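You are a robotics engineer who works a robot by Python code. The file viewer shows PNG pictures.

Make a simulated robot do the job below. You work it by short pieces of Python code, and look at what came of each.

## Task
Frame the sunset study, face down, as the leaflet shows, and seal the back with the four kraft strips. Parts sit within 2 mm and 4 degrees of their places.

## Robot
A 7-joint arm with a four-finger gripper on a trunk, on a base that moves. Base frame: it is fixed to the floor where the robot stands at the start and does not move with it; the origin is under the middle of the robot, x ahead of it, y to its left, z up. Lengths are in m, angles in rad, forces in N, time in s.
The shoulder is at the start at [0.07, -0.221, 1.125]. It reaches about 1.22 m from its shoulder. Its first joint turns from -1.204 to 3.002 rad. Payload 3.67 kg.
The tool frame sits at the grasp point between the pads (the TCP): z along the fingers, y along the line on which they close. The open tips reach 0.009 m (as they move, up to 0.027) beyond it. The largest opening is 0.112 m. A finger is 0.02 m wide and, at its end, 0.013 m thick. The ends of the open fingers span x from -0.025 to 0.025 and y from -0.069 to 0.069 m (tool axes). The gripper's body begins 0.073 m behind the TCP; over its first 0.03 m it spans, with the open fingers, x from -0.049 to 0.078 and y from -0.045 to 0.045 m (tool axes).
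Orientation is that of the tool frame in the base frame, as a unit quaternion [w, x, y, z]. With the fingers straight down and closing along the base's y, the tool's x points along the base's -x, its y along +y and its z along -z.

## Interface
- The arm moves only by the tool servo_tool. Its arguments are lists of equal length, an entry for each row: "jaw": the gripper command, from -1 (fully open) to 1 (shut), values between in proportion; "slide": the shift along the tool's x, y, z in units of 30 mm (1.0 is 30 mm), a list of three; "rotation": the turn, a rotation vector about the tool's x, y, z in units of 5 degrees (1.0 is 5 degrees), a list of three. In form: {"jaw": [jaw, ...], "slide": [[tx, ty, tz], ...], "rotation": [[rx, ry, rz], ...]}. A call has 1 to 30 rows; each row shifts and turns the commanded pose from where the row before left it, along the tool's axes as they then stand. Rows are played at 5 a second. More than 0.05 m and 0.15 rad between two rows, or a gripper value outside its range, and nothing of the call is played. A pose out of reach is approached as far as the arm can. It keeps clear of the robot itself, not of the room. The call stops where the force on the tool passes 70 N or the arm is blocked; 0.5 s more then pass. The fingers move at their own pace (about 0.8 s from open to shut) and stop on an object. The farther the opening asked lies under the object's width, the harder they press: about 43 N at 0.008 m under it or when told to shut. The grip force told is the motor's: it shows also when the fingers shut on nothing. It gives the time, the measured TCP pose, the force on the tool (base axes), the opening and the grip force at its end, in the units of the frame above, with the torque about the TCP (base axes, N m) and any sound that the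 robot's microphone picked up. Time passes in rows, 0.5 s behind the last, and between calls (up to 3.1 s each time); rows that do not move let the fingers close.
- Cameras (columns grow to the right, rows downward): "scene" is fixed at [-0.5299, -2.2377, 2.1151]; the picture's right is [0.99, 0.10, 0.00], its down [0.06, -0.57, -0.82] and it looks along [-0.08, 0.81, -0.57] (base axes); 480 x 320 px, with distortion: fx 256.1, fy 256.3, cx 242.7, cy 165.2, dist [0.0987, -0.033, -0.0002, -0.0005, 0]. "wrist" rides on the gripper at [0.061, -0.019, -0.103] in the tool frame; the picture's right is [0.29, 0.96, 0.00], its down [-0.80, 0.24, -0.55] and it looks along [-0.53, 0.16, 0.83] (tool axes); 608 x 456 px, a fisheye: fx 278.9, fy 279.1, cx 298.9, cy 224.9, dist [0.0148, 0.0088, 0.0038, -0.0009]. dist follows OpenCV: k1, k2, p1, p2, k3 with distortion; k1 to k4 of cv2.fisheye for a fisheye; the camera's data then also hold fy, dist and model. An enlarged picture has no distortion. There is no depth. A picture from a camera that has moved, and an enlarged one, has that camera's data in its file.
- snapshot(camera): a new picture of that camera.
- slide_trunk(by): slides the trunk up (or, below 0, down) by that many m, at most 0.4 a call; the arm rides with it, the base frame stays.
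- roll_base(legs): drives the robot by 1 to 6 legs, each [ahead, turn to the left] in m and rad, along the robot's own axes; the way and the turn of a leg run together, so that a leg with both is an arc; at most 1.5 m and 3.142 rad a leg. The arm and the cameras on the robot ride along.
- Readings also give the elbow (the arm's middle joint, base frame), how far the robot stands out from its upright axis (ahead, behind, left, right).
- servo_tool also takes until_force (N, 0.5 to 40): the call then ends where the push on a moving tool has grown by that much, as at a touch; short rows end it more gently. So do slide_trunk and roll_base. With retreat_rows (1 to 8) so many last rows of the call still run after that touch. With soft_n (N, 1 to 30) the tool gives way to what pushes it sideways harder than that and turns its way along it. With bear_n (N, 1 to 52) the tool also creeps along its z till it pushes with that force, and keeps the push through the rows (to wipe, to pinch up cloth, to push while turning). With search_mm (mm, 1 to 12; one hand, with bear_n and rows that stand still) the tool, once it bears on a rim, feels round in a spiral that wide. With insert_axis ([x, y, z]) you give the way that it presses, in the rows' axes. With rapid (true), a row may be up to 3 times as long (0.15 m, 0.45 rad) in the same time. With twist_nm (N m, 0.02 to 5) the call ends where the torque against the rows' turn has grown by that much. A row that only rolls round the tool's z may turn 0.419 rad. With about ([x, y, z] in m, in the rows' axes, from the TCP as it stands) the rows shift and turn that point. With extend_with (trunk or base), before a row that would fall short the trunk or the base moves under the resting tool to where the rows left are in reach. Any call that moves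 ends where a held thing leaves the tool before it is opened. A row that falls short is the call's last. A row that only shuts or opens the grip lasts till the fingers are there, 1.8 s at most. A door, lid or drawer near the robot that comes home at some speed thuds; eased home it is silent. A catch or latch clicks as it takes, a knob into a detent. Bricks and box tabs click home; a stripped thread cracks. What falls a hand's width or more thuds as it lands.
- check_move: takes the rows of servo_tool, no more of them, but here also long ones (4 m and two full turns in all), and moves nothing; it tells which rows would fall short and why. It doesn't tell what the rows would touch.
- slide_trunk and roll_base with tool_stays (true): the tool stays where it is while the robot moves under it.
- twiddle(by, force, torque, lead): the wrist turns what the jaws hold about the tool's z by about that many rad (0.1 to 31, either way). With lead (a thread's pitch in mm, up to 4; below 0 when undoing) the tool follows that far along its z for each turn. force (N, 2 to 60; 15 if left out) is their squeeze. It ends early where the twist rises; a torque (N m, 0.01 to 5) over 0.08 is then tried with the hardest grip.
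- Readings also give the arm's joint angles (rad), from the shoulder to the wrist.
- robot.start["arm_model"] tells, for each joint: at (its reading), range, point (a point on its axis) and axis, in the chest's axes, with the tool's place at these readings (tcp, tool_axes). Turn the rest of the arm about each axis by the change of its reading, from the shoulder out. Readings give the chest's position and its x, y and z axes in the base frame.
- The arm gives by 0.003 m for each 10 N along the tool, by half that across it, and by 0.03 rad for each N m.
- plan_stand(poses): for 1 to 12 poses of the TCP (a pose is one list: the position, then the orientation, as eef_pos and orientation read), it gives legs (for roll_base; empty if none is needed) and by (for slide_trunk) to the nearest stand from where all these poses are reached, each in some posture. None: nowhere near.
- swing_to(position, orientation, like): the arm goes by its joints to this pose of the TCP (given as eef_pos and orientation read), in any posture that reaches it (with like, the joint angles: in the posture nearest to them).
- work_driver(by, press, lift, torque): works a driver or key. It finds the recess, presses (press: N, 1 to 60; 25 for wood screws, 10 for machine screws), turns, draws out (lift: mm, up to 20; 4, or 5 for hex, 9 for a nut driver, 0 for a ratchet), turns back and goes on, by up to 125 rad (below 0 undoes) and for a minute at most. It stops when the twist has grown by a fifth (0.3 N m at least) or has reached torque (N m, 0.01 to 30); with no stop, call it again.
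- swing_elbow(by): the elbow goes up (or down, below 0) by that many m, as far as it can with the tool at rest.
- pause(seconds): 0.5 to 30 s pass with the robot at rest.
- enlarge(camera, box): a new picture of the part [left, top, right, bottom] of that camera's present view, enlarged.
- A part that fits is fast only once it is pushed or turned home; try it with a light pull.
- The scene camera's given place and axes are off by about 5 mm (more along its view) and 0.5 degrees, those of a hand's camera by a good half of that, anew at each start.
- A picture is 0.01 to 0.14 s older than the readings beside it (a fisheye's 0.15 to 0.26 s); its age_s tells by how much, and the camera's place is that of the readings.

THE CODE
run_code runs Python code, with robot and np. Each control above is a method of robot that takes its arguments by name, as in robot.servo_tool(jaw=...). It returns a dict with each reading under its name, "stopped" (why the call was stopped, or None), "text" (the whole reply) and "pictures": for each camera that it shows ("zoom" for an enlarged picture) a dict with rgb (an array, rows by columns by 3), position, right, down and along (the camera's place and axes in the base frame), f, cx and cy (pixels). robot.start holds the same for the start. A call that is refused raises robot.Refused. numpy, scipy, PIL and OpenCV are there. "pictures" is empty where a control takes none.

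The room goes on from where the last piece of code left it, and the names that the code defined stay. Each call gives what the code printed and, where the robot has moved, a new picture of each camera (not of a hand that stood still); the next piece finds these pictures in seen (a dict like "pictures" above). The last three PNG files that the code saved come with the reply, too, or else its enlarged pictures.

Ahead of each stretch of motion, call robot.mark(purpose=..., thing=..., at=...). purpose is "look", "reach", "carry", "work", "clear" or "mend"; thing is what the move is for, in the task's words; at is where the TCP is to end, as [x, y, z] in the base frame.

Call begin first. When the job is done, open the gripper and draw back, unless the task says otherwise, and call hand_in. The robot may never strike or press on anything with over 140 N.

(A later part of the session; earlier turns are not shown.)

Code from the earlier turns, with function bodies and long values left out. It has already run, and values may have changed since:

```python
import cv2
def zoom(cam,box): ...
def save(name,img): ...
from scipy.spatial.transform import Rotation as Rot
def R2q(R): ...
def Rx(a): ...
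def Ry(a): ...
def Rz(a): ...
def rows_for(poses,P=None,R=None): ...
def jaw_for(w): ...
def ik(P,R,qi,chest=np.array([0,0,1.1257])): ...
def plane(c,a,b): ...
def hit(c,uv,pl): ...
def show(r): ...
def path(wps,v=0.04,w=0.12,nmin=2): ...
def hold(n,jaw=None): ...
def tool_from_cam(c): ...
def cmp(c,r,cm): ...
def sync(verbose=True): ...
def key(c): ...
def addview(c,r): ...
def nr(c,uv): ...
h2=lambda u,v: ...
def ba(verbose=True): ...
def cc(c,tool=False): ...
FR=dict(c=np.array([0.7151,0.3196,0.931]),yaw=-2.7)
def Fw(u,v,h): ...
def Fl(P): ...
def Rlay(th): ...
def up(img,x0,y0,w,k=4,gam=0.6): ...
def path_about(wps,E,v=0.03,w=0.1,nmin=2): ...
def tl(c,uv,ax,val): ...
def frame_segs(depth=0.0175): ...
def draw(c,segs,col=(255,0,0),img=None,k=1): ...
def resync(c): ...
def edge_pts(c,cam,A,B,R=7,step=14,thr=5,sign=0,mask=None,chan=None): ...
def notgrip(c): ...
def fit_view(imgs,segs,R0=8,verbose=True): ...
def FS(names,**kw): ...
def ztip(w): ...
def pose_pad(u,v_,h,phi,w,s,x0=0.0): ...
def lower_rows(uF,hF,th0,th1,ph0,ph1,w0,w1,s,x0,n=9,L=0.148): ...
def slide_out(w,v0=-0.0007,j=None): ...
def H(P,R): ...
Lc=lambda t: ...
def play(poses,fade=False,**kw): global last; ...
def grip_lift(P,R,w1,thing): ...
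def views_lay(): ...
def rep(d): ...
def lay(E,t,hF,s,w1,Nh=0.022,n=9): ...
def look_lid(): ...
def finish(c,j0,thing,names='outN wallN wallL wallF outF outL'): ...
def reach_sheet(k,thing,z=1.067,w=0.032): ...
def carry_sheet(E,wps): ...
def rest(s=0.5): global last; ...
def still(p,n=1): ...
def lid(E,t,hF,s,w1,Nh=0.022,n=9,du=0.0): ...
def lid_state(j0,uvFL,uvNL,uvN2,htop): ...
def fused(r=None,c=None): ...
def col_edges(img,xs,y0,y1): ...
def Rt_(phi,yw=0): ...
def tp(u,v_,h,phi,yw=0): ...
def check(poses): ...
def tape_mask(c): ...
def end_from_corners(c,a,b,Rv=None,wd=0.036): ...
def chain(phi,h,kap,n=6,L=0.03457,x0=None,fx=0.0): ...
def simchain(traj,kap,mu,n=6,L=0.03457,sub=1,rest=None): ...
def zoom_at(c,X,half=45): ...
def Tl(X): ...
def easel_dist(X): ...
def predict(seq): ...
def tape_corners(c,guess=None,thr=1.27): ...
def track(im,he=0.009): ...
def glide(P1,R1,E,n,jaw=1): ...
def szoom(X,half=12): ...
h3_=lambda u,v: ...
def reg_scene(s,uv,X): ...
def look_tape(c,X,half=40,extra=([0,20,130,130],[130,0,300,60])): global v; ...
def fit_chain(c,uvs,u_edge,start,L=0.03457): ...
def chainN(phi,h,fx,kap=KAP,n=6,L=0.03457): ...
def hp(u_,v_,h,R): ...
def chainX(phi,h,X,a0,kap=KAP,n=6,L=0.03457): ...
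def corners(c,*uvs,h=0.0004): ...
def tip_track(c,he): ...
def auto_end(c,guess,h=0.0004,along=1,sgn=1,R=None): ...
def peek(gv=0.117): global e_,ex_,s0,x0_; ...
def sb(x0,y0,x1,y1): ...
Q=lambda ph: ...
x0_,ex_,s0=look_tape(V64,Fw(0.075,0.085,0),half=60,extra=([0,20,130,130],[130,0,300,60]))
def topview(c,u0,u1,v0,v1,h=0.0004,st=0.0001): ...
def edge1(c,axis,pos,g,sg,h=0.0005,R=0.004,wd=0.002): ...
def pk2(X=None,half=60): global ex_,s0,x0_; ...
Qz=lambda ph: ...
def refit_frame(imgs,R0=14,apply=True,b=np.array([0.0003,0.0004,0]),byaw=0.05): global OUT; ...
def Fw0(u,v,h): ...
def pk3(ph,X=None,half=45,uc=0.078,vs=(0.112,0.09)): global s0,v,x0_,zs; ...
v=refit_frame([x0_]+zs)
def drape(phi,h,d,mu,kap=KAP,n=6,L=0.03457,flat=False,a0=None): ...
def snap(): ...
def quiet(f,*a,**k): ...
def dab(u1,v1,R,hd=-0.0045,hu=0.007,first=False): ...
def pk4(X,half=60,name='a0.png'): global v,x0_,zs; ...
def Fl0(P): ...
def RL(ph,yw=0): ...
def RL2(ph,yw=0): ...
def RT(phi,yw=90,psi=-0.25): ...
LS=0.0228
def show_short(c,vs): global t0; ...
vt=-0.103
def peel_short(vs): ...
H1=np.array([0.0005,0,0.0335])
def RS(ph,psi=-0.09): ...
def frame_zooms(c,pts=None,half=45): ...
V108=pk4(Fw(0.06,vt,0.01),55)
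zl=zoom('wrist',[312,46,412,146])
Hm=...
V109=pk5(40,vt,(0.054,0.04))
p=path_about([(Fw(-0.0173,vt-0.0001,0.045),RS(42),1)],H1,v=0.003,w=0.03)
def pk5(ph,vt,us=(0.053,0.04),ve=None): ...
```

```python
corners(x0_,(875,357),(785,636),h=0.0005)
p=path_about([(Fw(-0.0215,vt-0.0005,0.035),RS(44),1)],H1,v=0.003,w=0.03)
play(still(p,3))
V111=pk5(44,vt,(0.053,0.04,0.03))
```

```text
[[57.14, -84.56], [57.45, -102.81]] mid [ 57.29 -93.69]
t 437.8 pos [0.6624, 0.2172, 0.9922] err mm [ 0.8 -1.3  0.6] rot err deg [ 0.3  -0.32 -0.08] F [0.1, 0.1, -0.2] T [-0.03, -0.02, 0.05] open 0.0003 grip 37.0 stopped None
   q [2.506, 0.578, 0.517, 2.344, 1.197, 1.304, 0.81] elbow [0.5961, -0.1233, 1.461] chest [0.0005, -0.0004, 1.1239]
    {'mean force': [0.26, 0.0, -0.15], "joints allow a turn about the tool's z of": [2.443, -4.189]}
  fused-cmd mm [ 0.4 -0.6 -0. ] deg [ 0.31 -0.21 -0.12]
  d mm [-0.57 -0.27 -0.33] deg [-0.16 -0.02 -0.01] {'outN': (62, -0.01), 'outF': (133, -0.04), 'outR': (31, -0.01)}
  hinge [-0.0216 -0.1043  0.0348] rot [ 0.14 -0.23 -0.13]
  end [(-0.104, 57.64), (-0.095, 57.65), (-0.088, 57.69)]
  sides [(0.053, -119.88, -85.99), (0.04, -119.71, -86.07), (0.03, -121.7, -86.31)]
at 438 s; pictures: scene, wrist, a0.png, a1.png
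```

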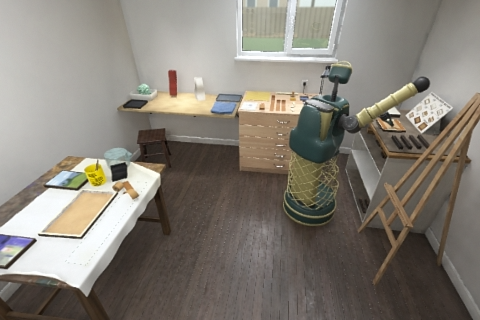

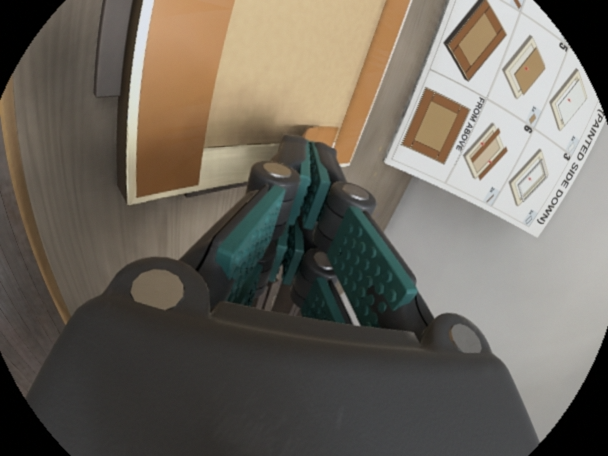

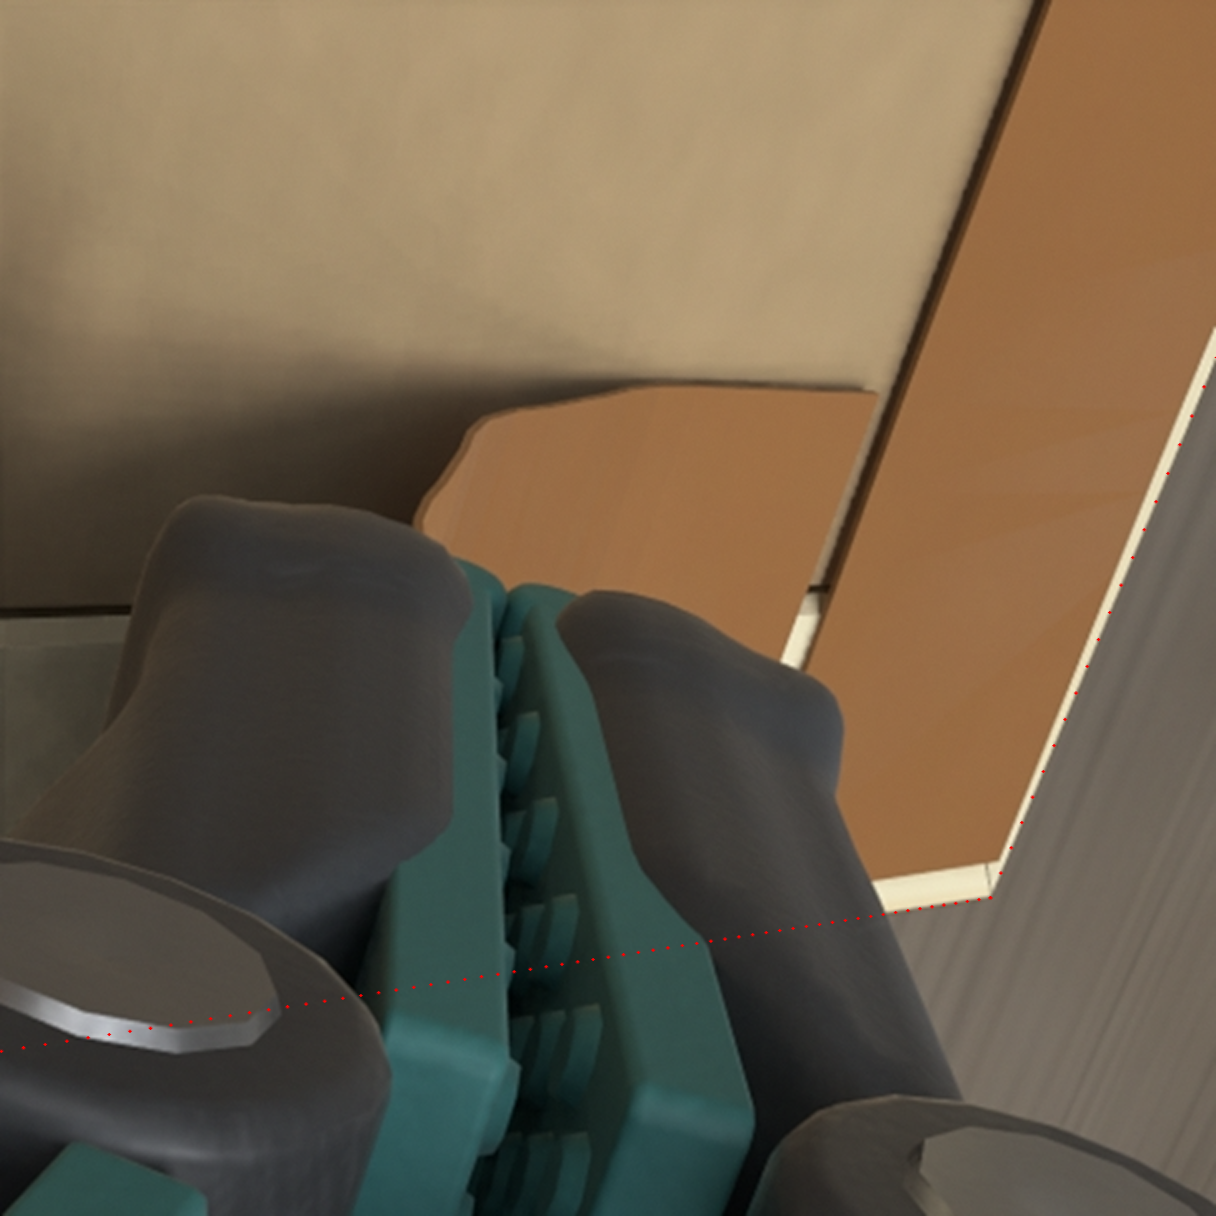

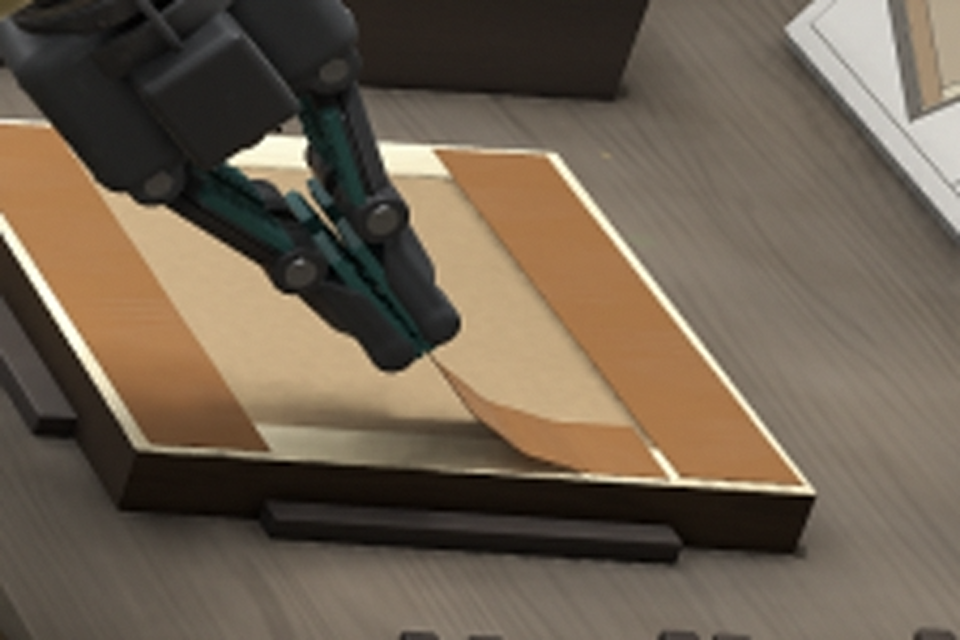

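```python
p=path_about([(Fw(-0.0228,vt+0.0004,0.034),RS(44.5),1)],H1,v=0.002,w=0.03)
play(still(p,3))
V112=pk5(44.5,vt,(0.053,0.04,0.03))
```

```text
t 439.1 pos [0.6613, 0.2191, 0.9902] err mm [ 0.8 -0.4 -0.6] rot err deg [-0.15 -0.22 -0.09] F [-0.1, -1.9, -0.8] T [-0.05, -0.02, -0.23] open 0.0003 grip 36.9 stopped None
   q [2.503, 0.576, 0.52, 2.339, 1.213, 1.302, 0.799] elbow [0.5965, -0.1203, 1.4612] chest [0.0005, -0.0006, 1.1239]
    {'mean force': [-0.08, -2.89, -0.39], "joints allow a turn about the tool's z of": [2.443, -4.014]}
  fused-cmd mm [ 0.9 -1.1 -0.1] deg [-0.13 -0.18 -0.23]
  d mm [-0.56 -0.31 -0.41] deg [-0.04 -0.   -0.04] {'outN': (62, -0.01), 'outF': (134, 0.02), 'outR': (31, -0.0)}
  hinge [-0.0223 -0.1041  0.0336] rot [-0.16 -0.18 -0.27]
  end [(-0.104, 57.55), (-0.095, 57.55), (-0.088, 57.56)]
  sides [(0.053, -121.39, -86.15), (0.04, -118.33, -86.18), (0.03, -119.88, -86.39)]
at 439 s; pictures: scene, wrist, a0.png, a1.png
```

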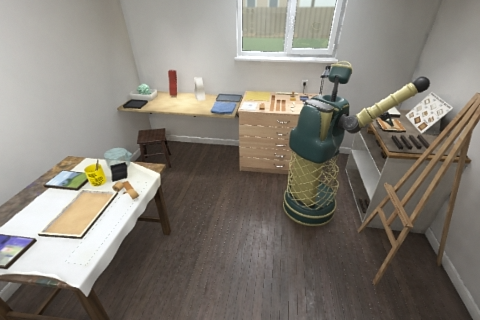

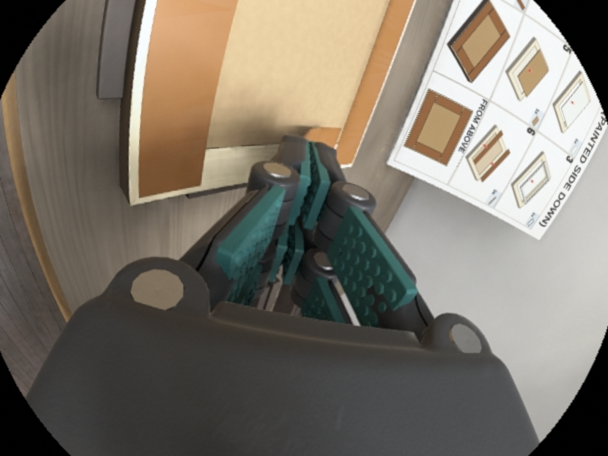

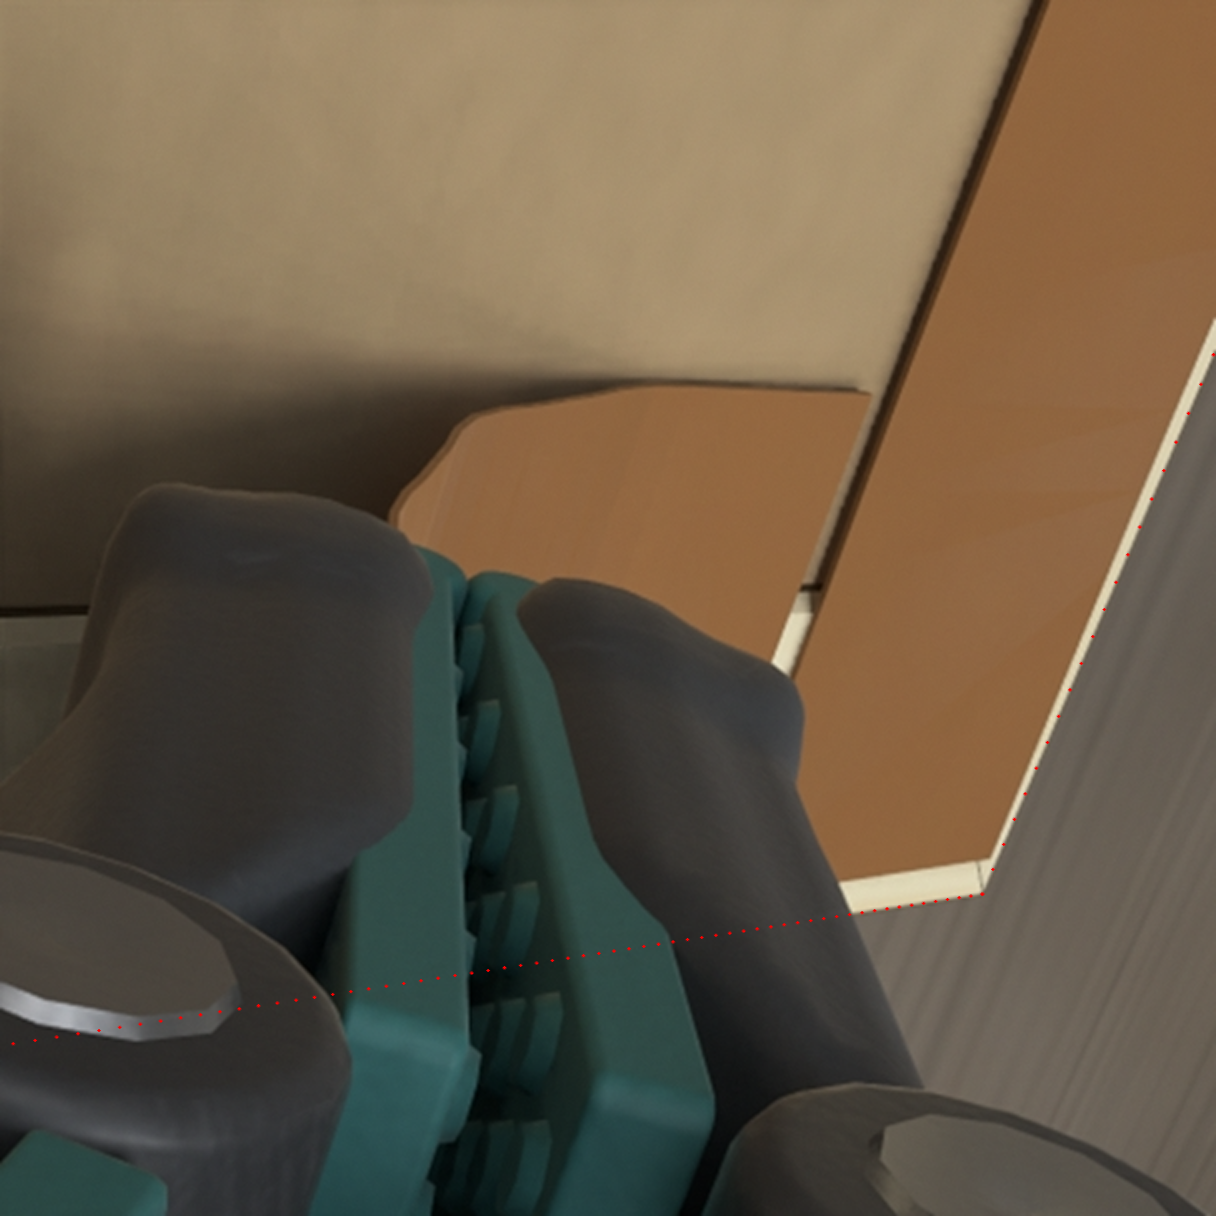

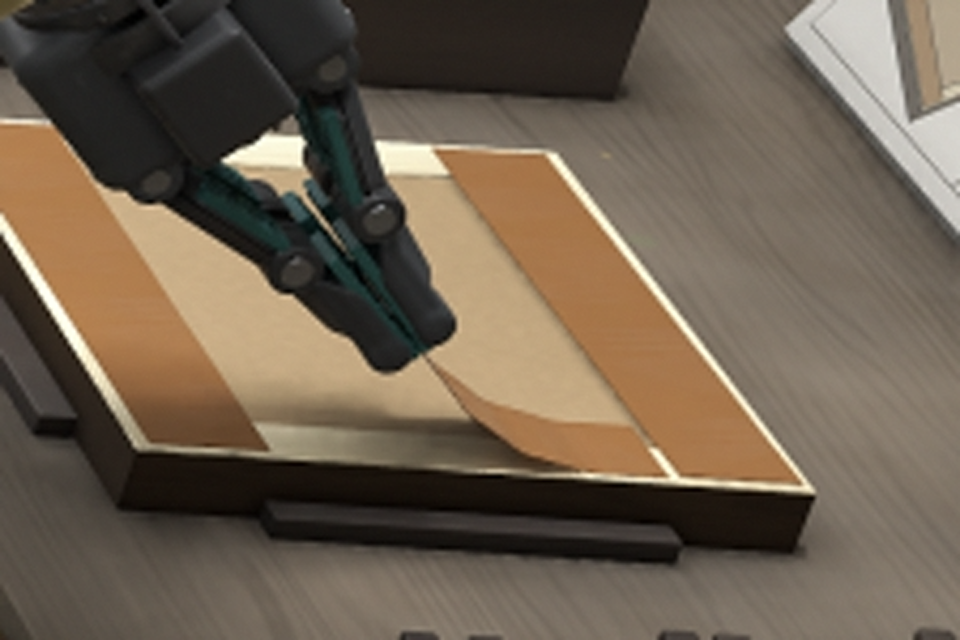

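```python
z4=zoom_at(V112,Fw(0.05,-0.092,0),20)
segs=[(Fw(0.03,-0.085,0.0005),Fw(0.057,-0.085,0.0005)),(Fw(0.057,-0.085,0.0005),Fw(0.057,-0.121,0.0005)),(Fw(0.03,-0.087,0.0005),Fw(0.057,-0.087,0.0005))]
save('a0.png',draw(z4,segs,k=2))
im,a,b=topview(z4,0.044,0.052,-0.089,-0.083,h=0.0005)
print([(round(float(x)*1e3,1),int(y)) for x,y in zip(b[::2],im[...,0].mean(0)[::2])])
print([edge1(x0_,1,u_,-0.125,1,h=0,R=0.002,wd=0.001) for u_ in (0.085,0.092)],[edge1(x0_,1,u_,-0.121,-1,h=0.0005,R=0.002,wd=0.001) for u_ in (0.085,0.092)])
```

```text
[(-89.0, 150), (-88.8, 150), (-88.6, 150), (-88.4, 150), (-88.2, 150), (-88.0, 150), (-87.8, 150), (-87.6, 150), (-87.4, 150), (-87.2, 150), (-87.0, 150), (-86.8, 151), (-86.6, 141), (-86.4, 98), (-86.2, 82), (-86.0, 119), (-85.8, 142), (-85.6, 152), (-85.4, 160), (-85.2, 163), (-85.0, 166), (-84.8, 169), (-84.6, 171), (-84.4, 171), (-84.2, 172), (-84.0, 173), (-83.8, 174), (-83.6, 174), (-83.4, 174), (-83.2, 174)]
[-124.72, -124.72] [-121.52, -121.45]
at 439 s; pictures: a0.png
```

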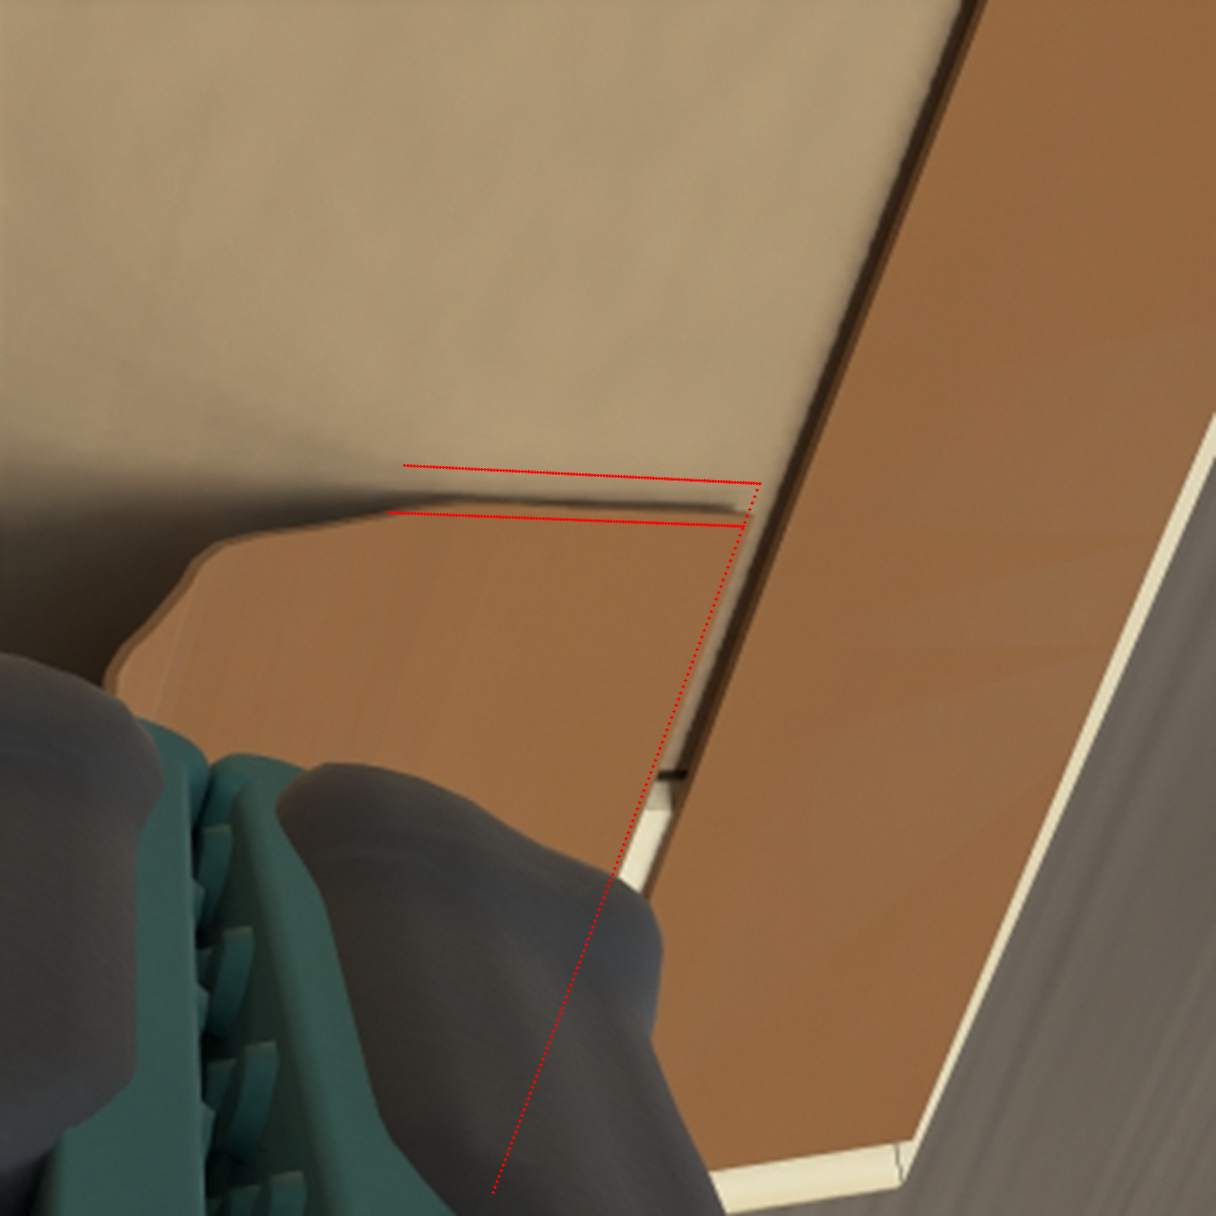

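```python
robot.mark(purpose='mend',thing='short kraft strip',at=[float(x) for x in hp(-0.008,vt,0.06,RS(44))[0]])
p=path_about([(Fw(-0.013,vt,0.045),RS(44.5),1),(Fw(-0.007,vt,0.053),RS(44.5),1),(Fw(-0.0085,vt,0.060),RS(44),1)],H1,v=0.003,w=0.03)
play(still(p,3),until_force=9)
V113=pk5(44,vt,(0.053,))
```

```text
t 442.5 pos [0.6762, 0.2179, 1.0155] err mm [ 1.6 -0.5 -1.1] rot err deg [ 0.1  -0.24  0.19] F [0.5, 0.6, -0.1] T [-0.01, -0.03, -0.04] open 0.0003 grip 37.1 stopped None
   q [2.548, 0.604, 0.52, 2.318, 1.234, 1.3, 0.73] elbow [0.5909, -0.1406, 1.4707] chest [0.0005, -0.0004, 1.1235]
    {'mean force': [-0.13, 0.13, 0.06], "joints allow a turn about the tool's z of": [2.443, -4.014]}
  fused-cmd mm [ 1.4 -0.2 -0.6] deg [ 0.04 -0.1   0.08]
  d mm [-0.23 -0.69  0.12] deg [-0.02 -0.03 -0.08] {'outN': (54, 0.01), 'outF': (113, -0.01), 'outR': (61, 0.08)}
  hinge [-0.0073 -0.1039  0.0596] rot [ 0.03 -0.13 -0.01]
  end [(-0.104, 58.78), (-0.095, 58.79), (-0.088, 58.8)]
  sides [(0.053, -120.14, -85.72)]
at 443 s; pictures: scene, wrist, a0.png, a1.png
```

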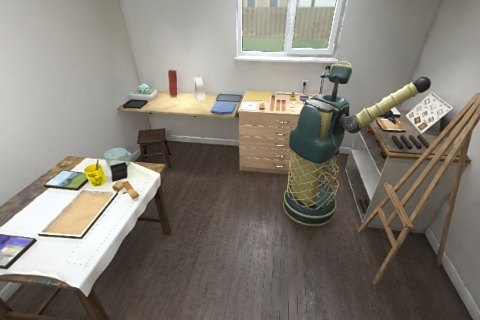

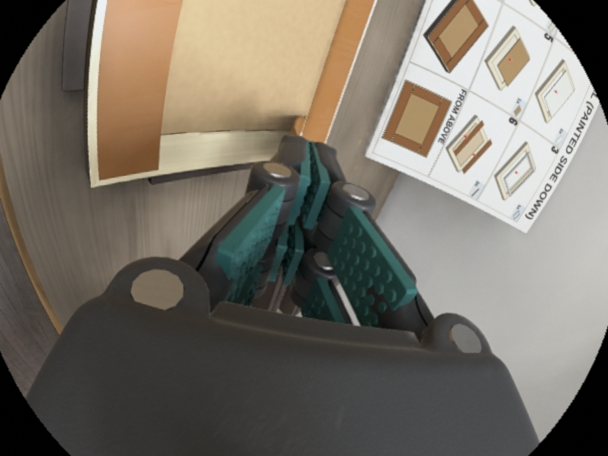

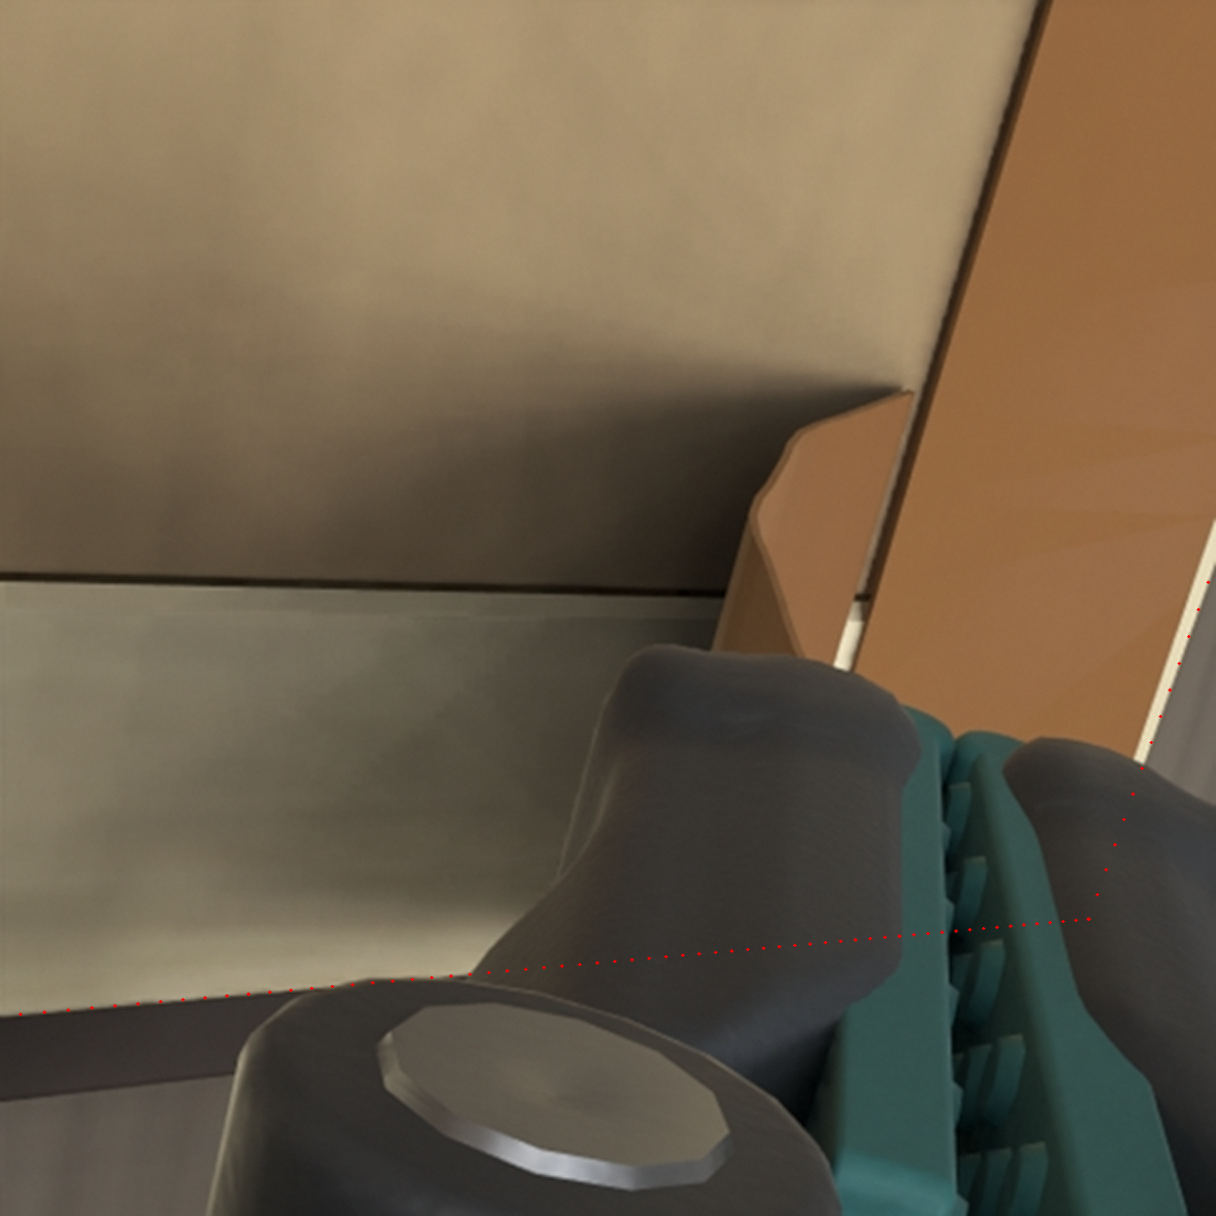

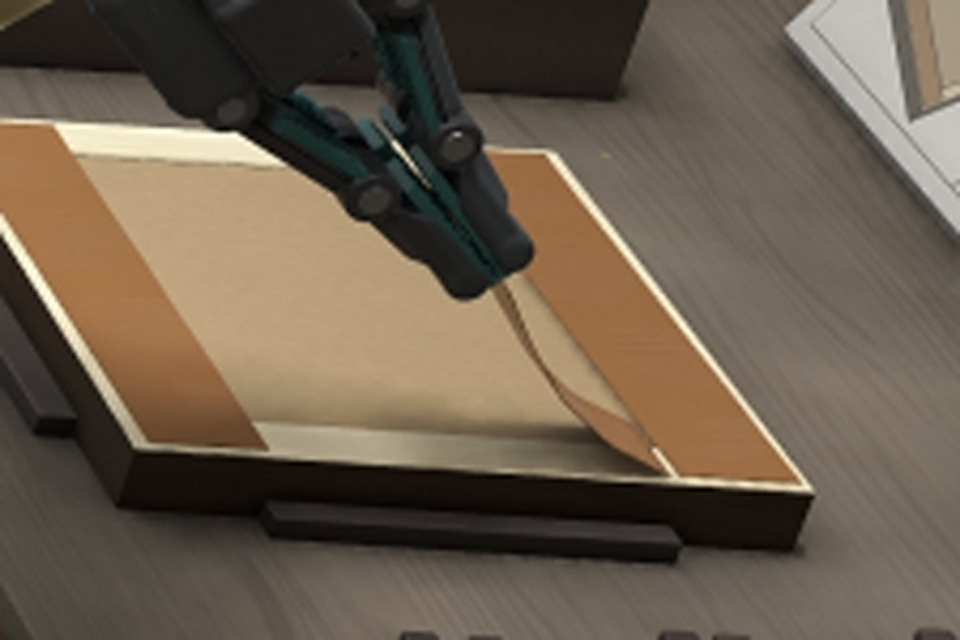

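```python
robot.mark(purpose='carry',thing='short kraft strip',at=[float(x) for x in hp(-0.03,vt,0.02,RS(51))[0]])
p=path_about([(Fw(-0.0145,vt+0.0009,0.051),RS(45.3),1),(Fw(-0.0188,vt+0.0009,0.042),RS(47),1)],H1,v=0.003,w=0.03)
play(still(p,3))
def fine(c,vt,ua=0.050,ub=0.054):
    z4=zoom_at(c,Fw(0.05,vt+0.011,0),20)
    segs=[(Fw(0.03,vt+0.018,0.0005),Fw(0.057,vt+0.018,0.0005)),(Fw(0.057,vt+0.018,0.0005),Fw(0.057,vt-0.018,0.0005))]
    save('a1.png',draw(z4,segs,k=2))
    im,a,b=topview(z4,ua,ub,vt+0.015,vt+0.021,h=0.0008)
    print([(round(float(x)*1e3,1),int(y)) for x,y in zip(b[::2],im[...,0].mean(0)[::2])])
V114=pk5(47,vt,(0.053,));fine(V114,vt)
```

```text
t 445.0 pos [0.6661, 0.2202, 0.9993] err mm [ 0.5  0.5 -0.5] rot err deg [-0.01 -0.15  0.08] F [0.5, -1.5, 0.7] T [-0.03, 0.0, 0.0] open 0.0003 grip 36.9 stopped None
   q [2.522, 0.607, 0.531, 2.318, 1.26, 1.278, 0.73] elbow [0.5969, -0.1369, 1.4625] chest [0.0005, -0.0004, 1.1235]
    {'mean force': [0.1, -0.24, -0.11], "joints allow a turn about the tool's z of": [2.443, -4.014]}
  fused-cmd mm [ 1.   0.7 -0. ] deg [-0.01 -0.11 -0.03]
  d mm [-0.2  -1.15 -0.44] deg [-0.04  0.04  0.02] {'outN': (62, -0.01), 'outF': (129, -0.01), 'outR': (34, -0.02)}
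  hinge [-0.018  -0.1025  0.0416] rot [-0.05 -0.07 -0.01]
  end [(-0.104, 55.09), (-0.095, 57.81), (-0.088, 57.8)]
  sides [(0.053, -118.21, -84.2)]
[(-88.0, 145), (-87.8, 145), (-87.6, 145), (-87.4, 145), (-87.2, 145), (-87.0, 145), (-86.8, 145), (-86.6, 145), (-86.4, 145), (-86.2, 145), (-86.0, 145), (-85.8, 145), (-85.6, 145), (-85.4, 145), (-85.2, 145), (-85.0, 145), (-84.8, 146), (-84.6, 130), (-84.4, 95), (-84.2, 79), (-84.0, 104), (-83.8, 132), (-83.6, 141), (-83.4, 149), (-83.2, 153), (-83.0, 158), (-82.8, 161), (-82.6, 163), (-82.4, 163), (-82.2, 164), (-82.0, 165)]
at 445 s; pictures: scene, wrist, a0.png, a1.png
```

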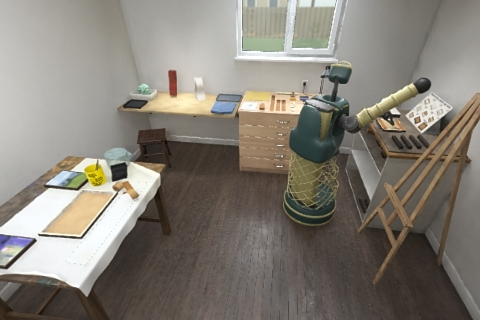

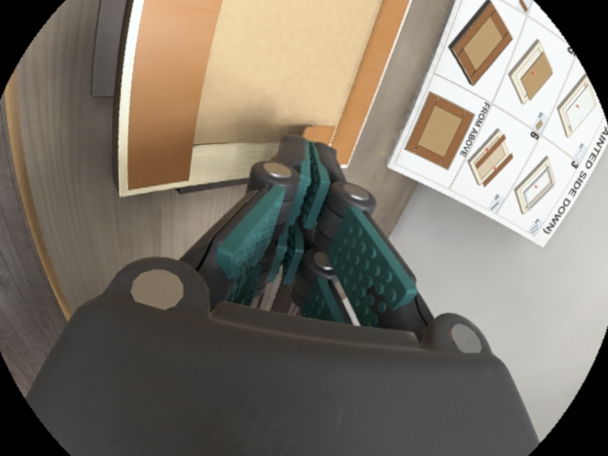

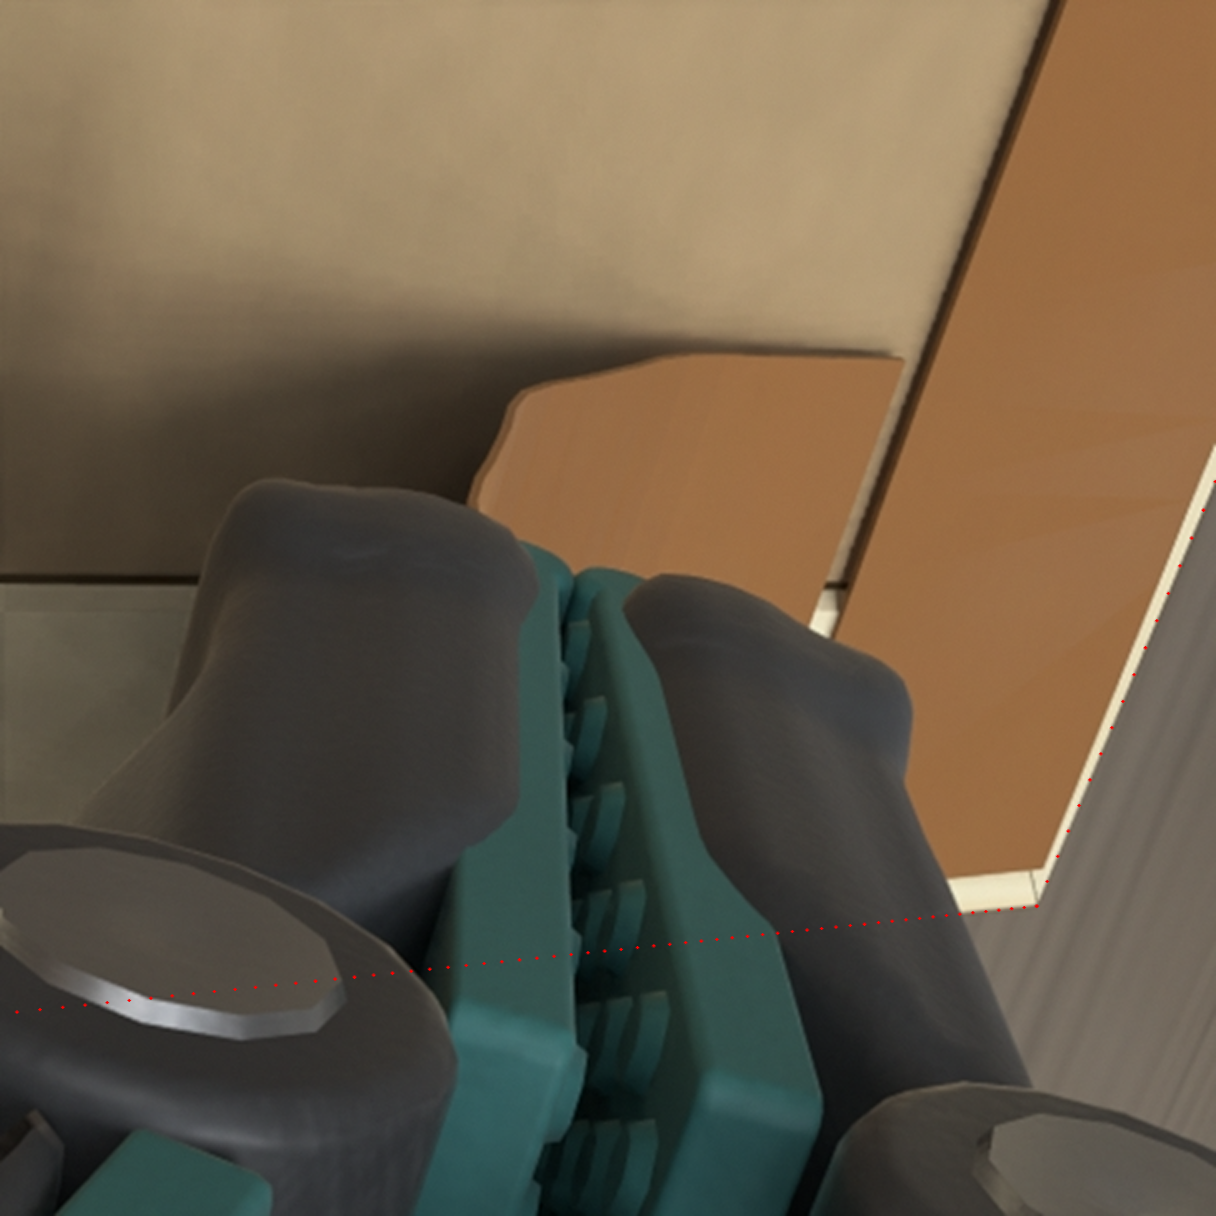

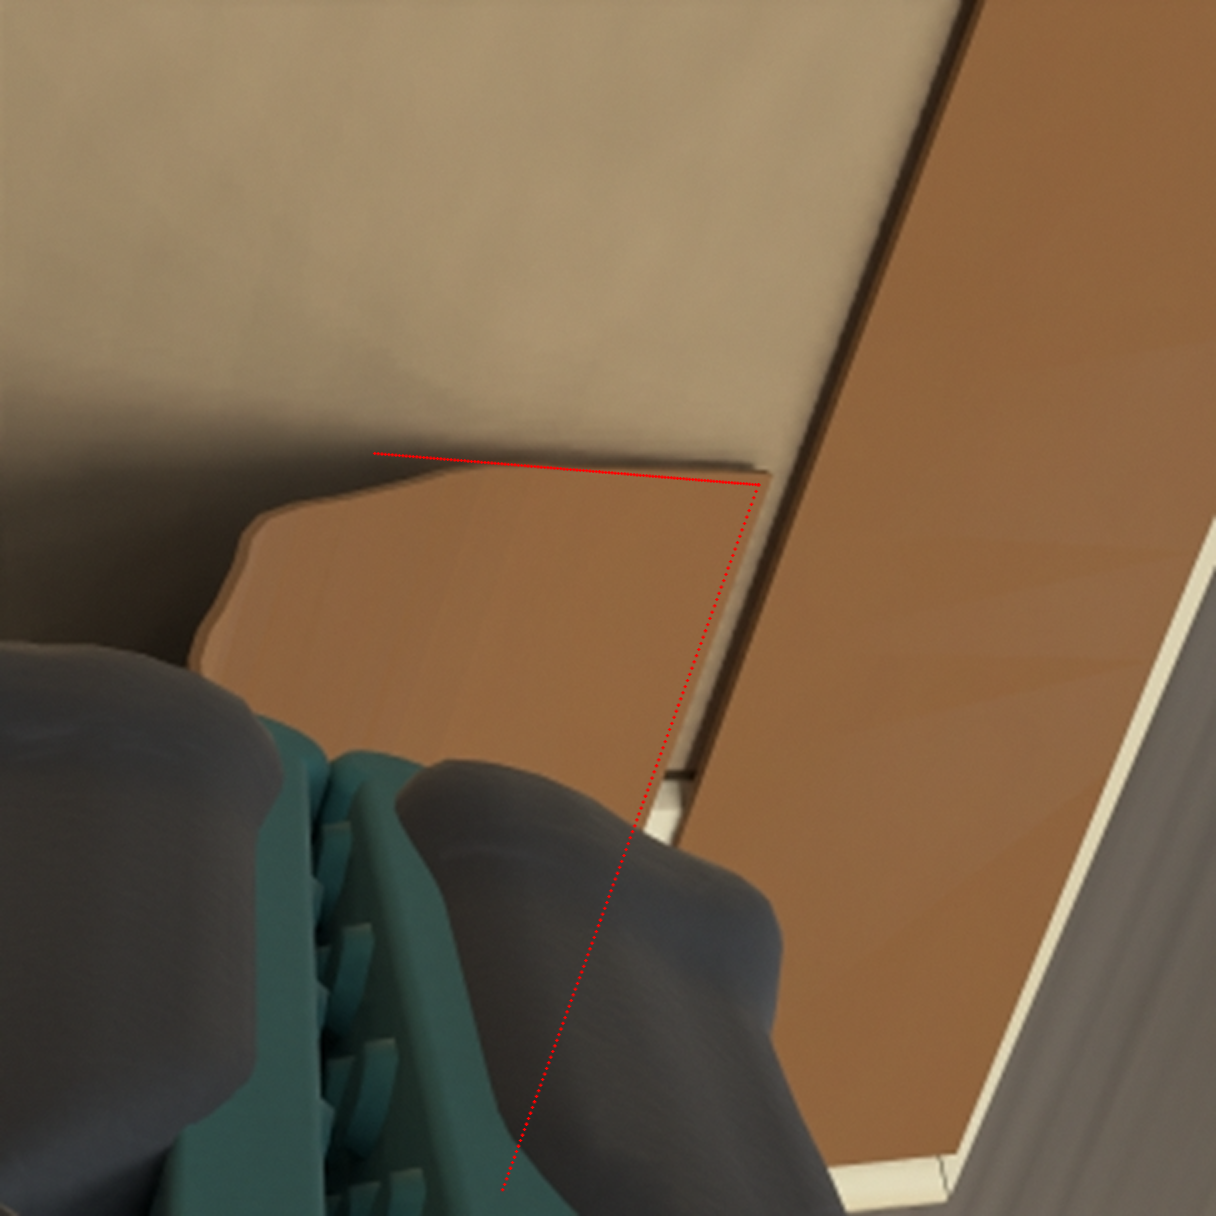

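```python
p=path_about([(Fw(-0.0230,vt+0.0009,0.033),RS(48.7),1)],H1,v=0.003,w=0.03)
play(still(p,3))
V115=pk5(48.7,vt,(0.053,0.04));fine(V115,vt)
```

```text
t 446.7 pos [0.6626, 0.2213, 0.9892] err mm [ 0.5  1.4 -2.3] rot err deg [ 0.35 -0.48 -0.11] F [-0.9, 0.2, -0.1] T [0.05, 0.03, 0.01] open 0.0003 grip 37.0 stopped None
   q [2.51, 0.614, 0.534, 2.32, 1.265, 1.264, 0.735] elbow [0.601, -0.1394, 1.4585] chest [0.0005, -0.0003, 1.1235]
    {'mean force': [0.25, 0.72, 0.07], "joints allow a turn about the tool's z of": [2.443, -3.84]}
  fused-cmd mm [ 0.6  1.4 -1.1] deg [ 0.34 -0.34 -0.09]
  d mm [-0.55 -1.71 -0.26] deg [-0.09  0.    0.05] {'outN': (61, 0.0), 'outF': (131, -0.02), 'outR': (34, -0.02)}
  hinge [-0.0228 -0.1023  0.0318] rot [ 0.26 -0.34 -0.04]
  end [(-0.104, 57.68), (-0.095, 57.76), (-0.088, 57.79)]
  sides [(0.053, -119.41, -83.75), (0.04, -119.38, -83.87)]
[(-88.0, 161), (-87.8, 161), (-87.6, 161), (-87.4, 161), (-87.2, 161), (-87.0, 161), (-86.8, 161), (-86.6, 161), (-86.4, 161), (-86.2, 161), (-86.0, 161), (-85.8, 161), (-85.6, 161), (-85.4, 161), (-85.2, 161), (-85.0, 161), (-84.8, 161), (-84.6, 161), (-84.4, 161), (-84.2, 158), (-84.0, 119), (-83.8, 90), (-83.6, 109), (-83.4, 146), (-83.2, 156), (-83.0, 166), (-82.8, 171), (-82.6, 174), (-82.4, 176), (-82.2, 178), (-82.0, 179)]
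at 447 s; pictures: scene, wrist, a0.png, a1.png
```

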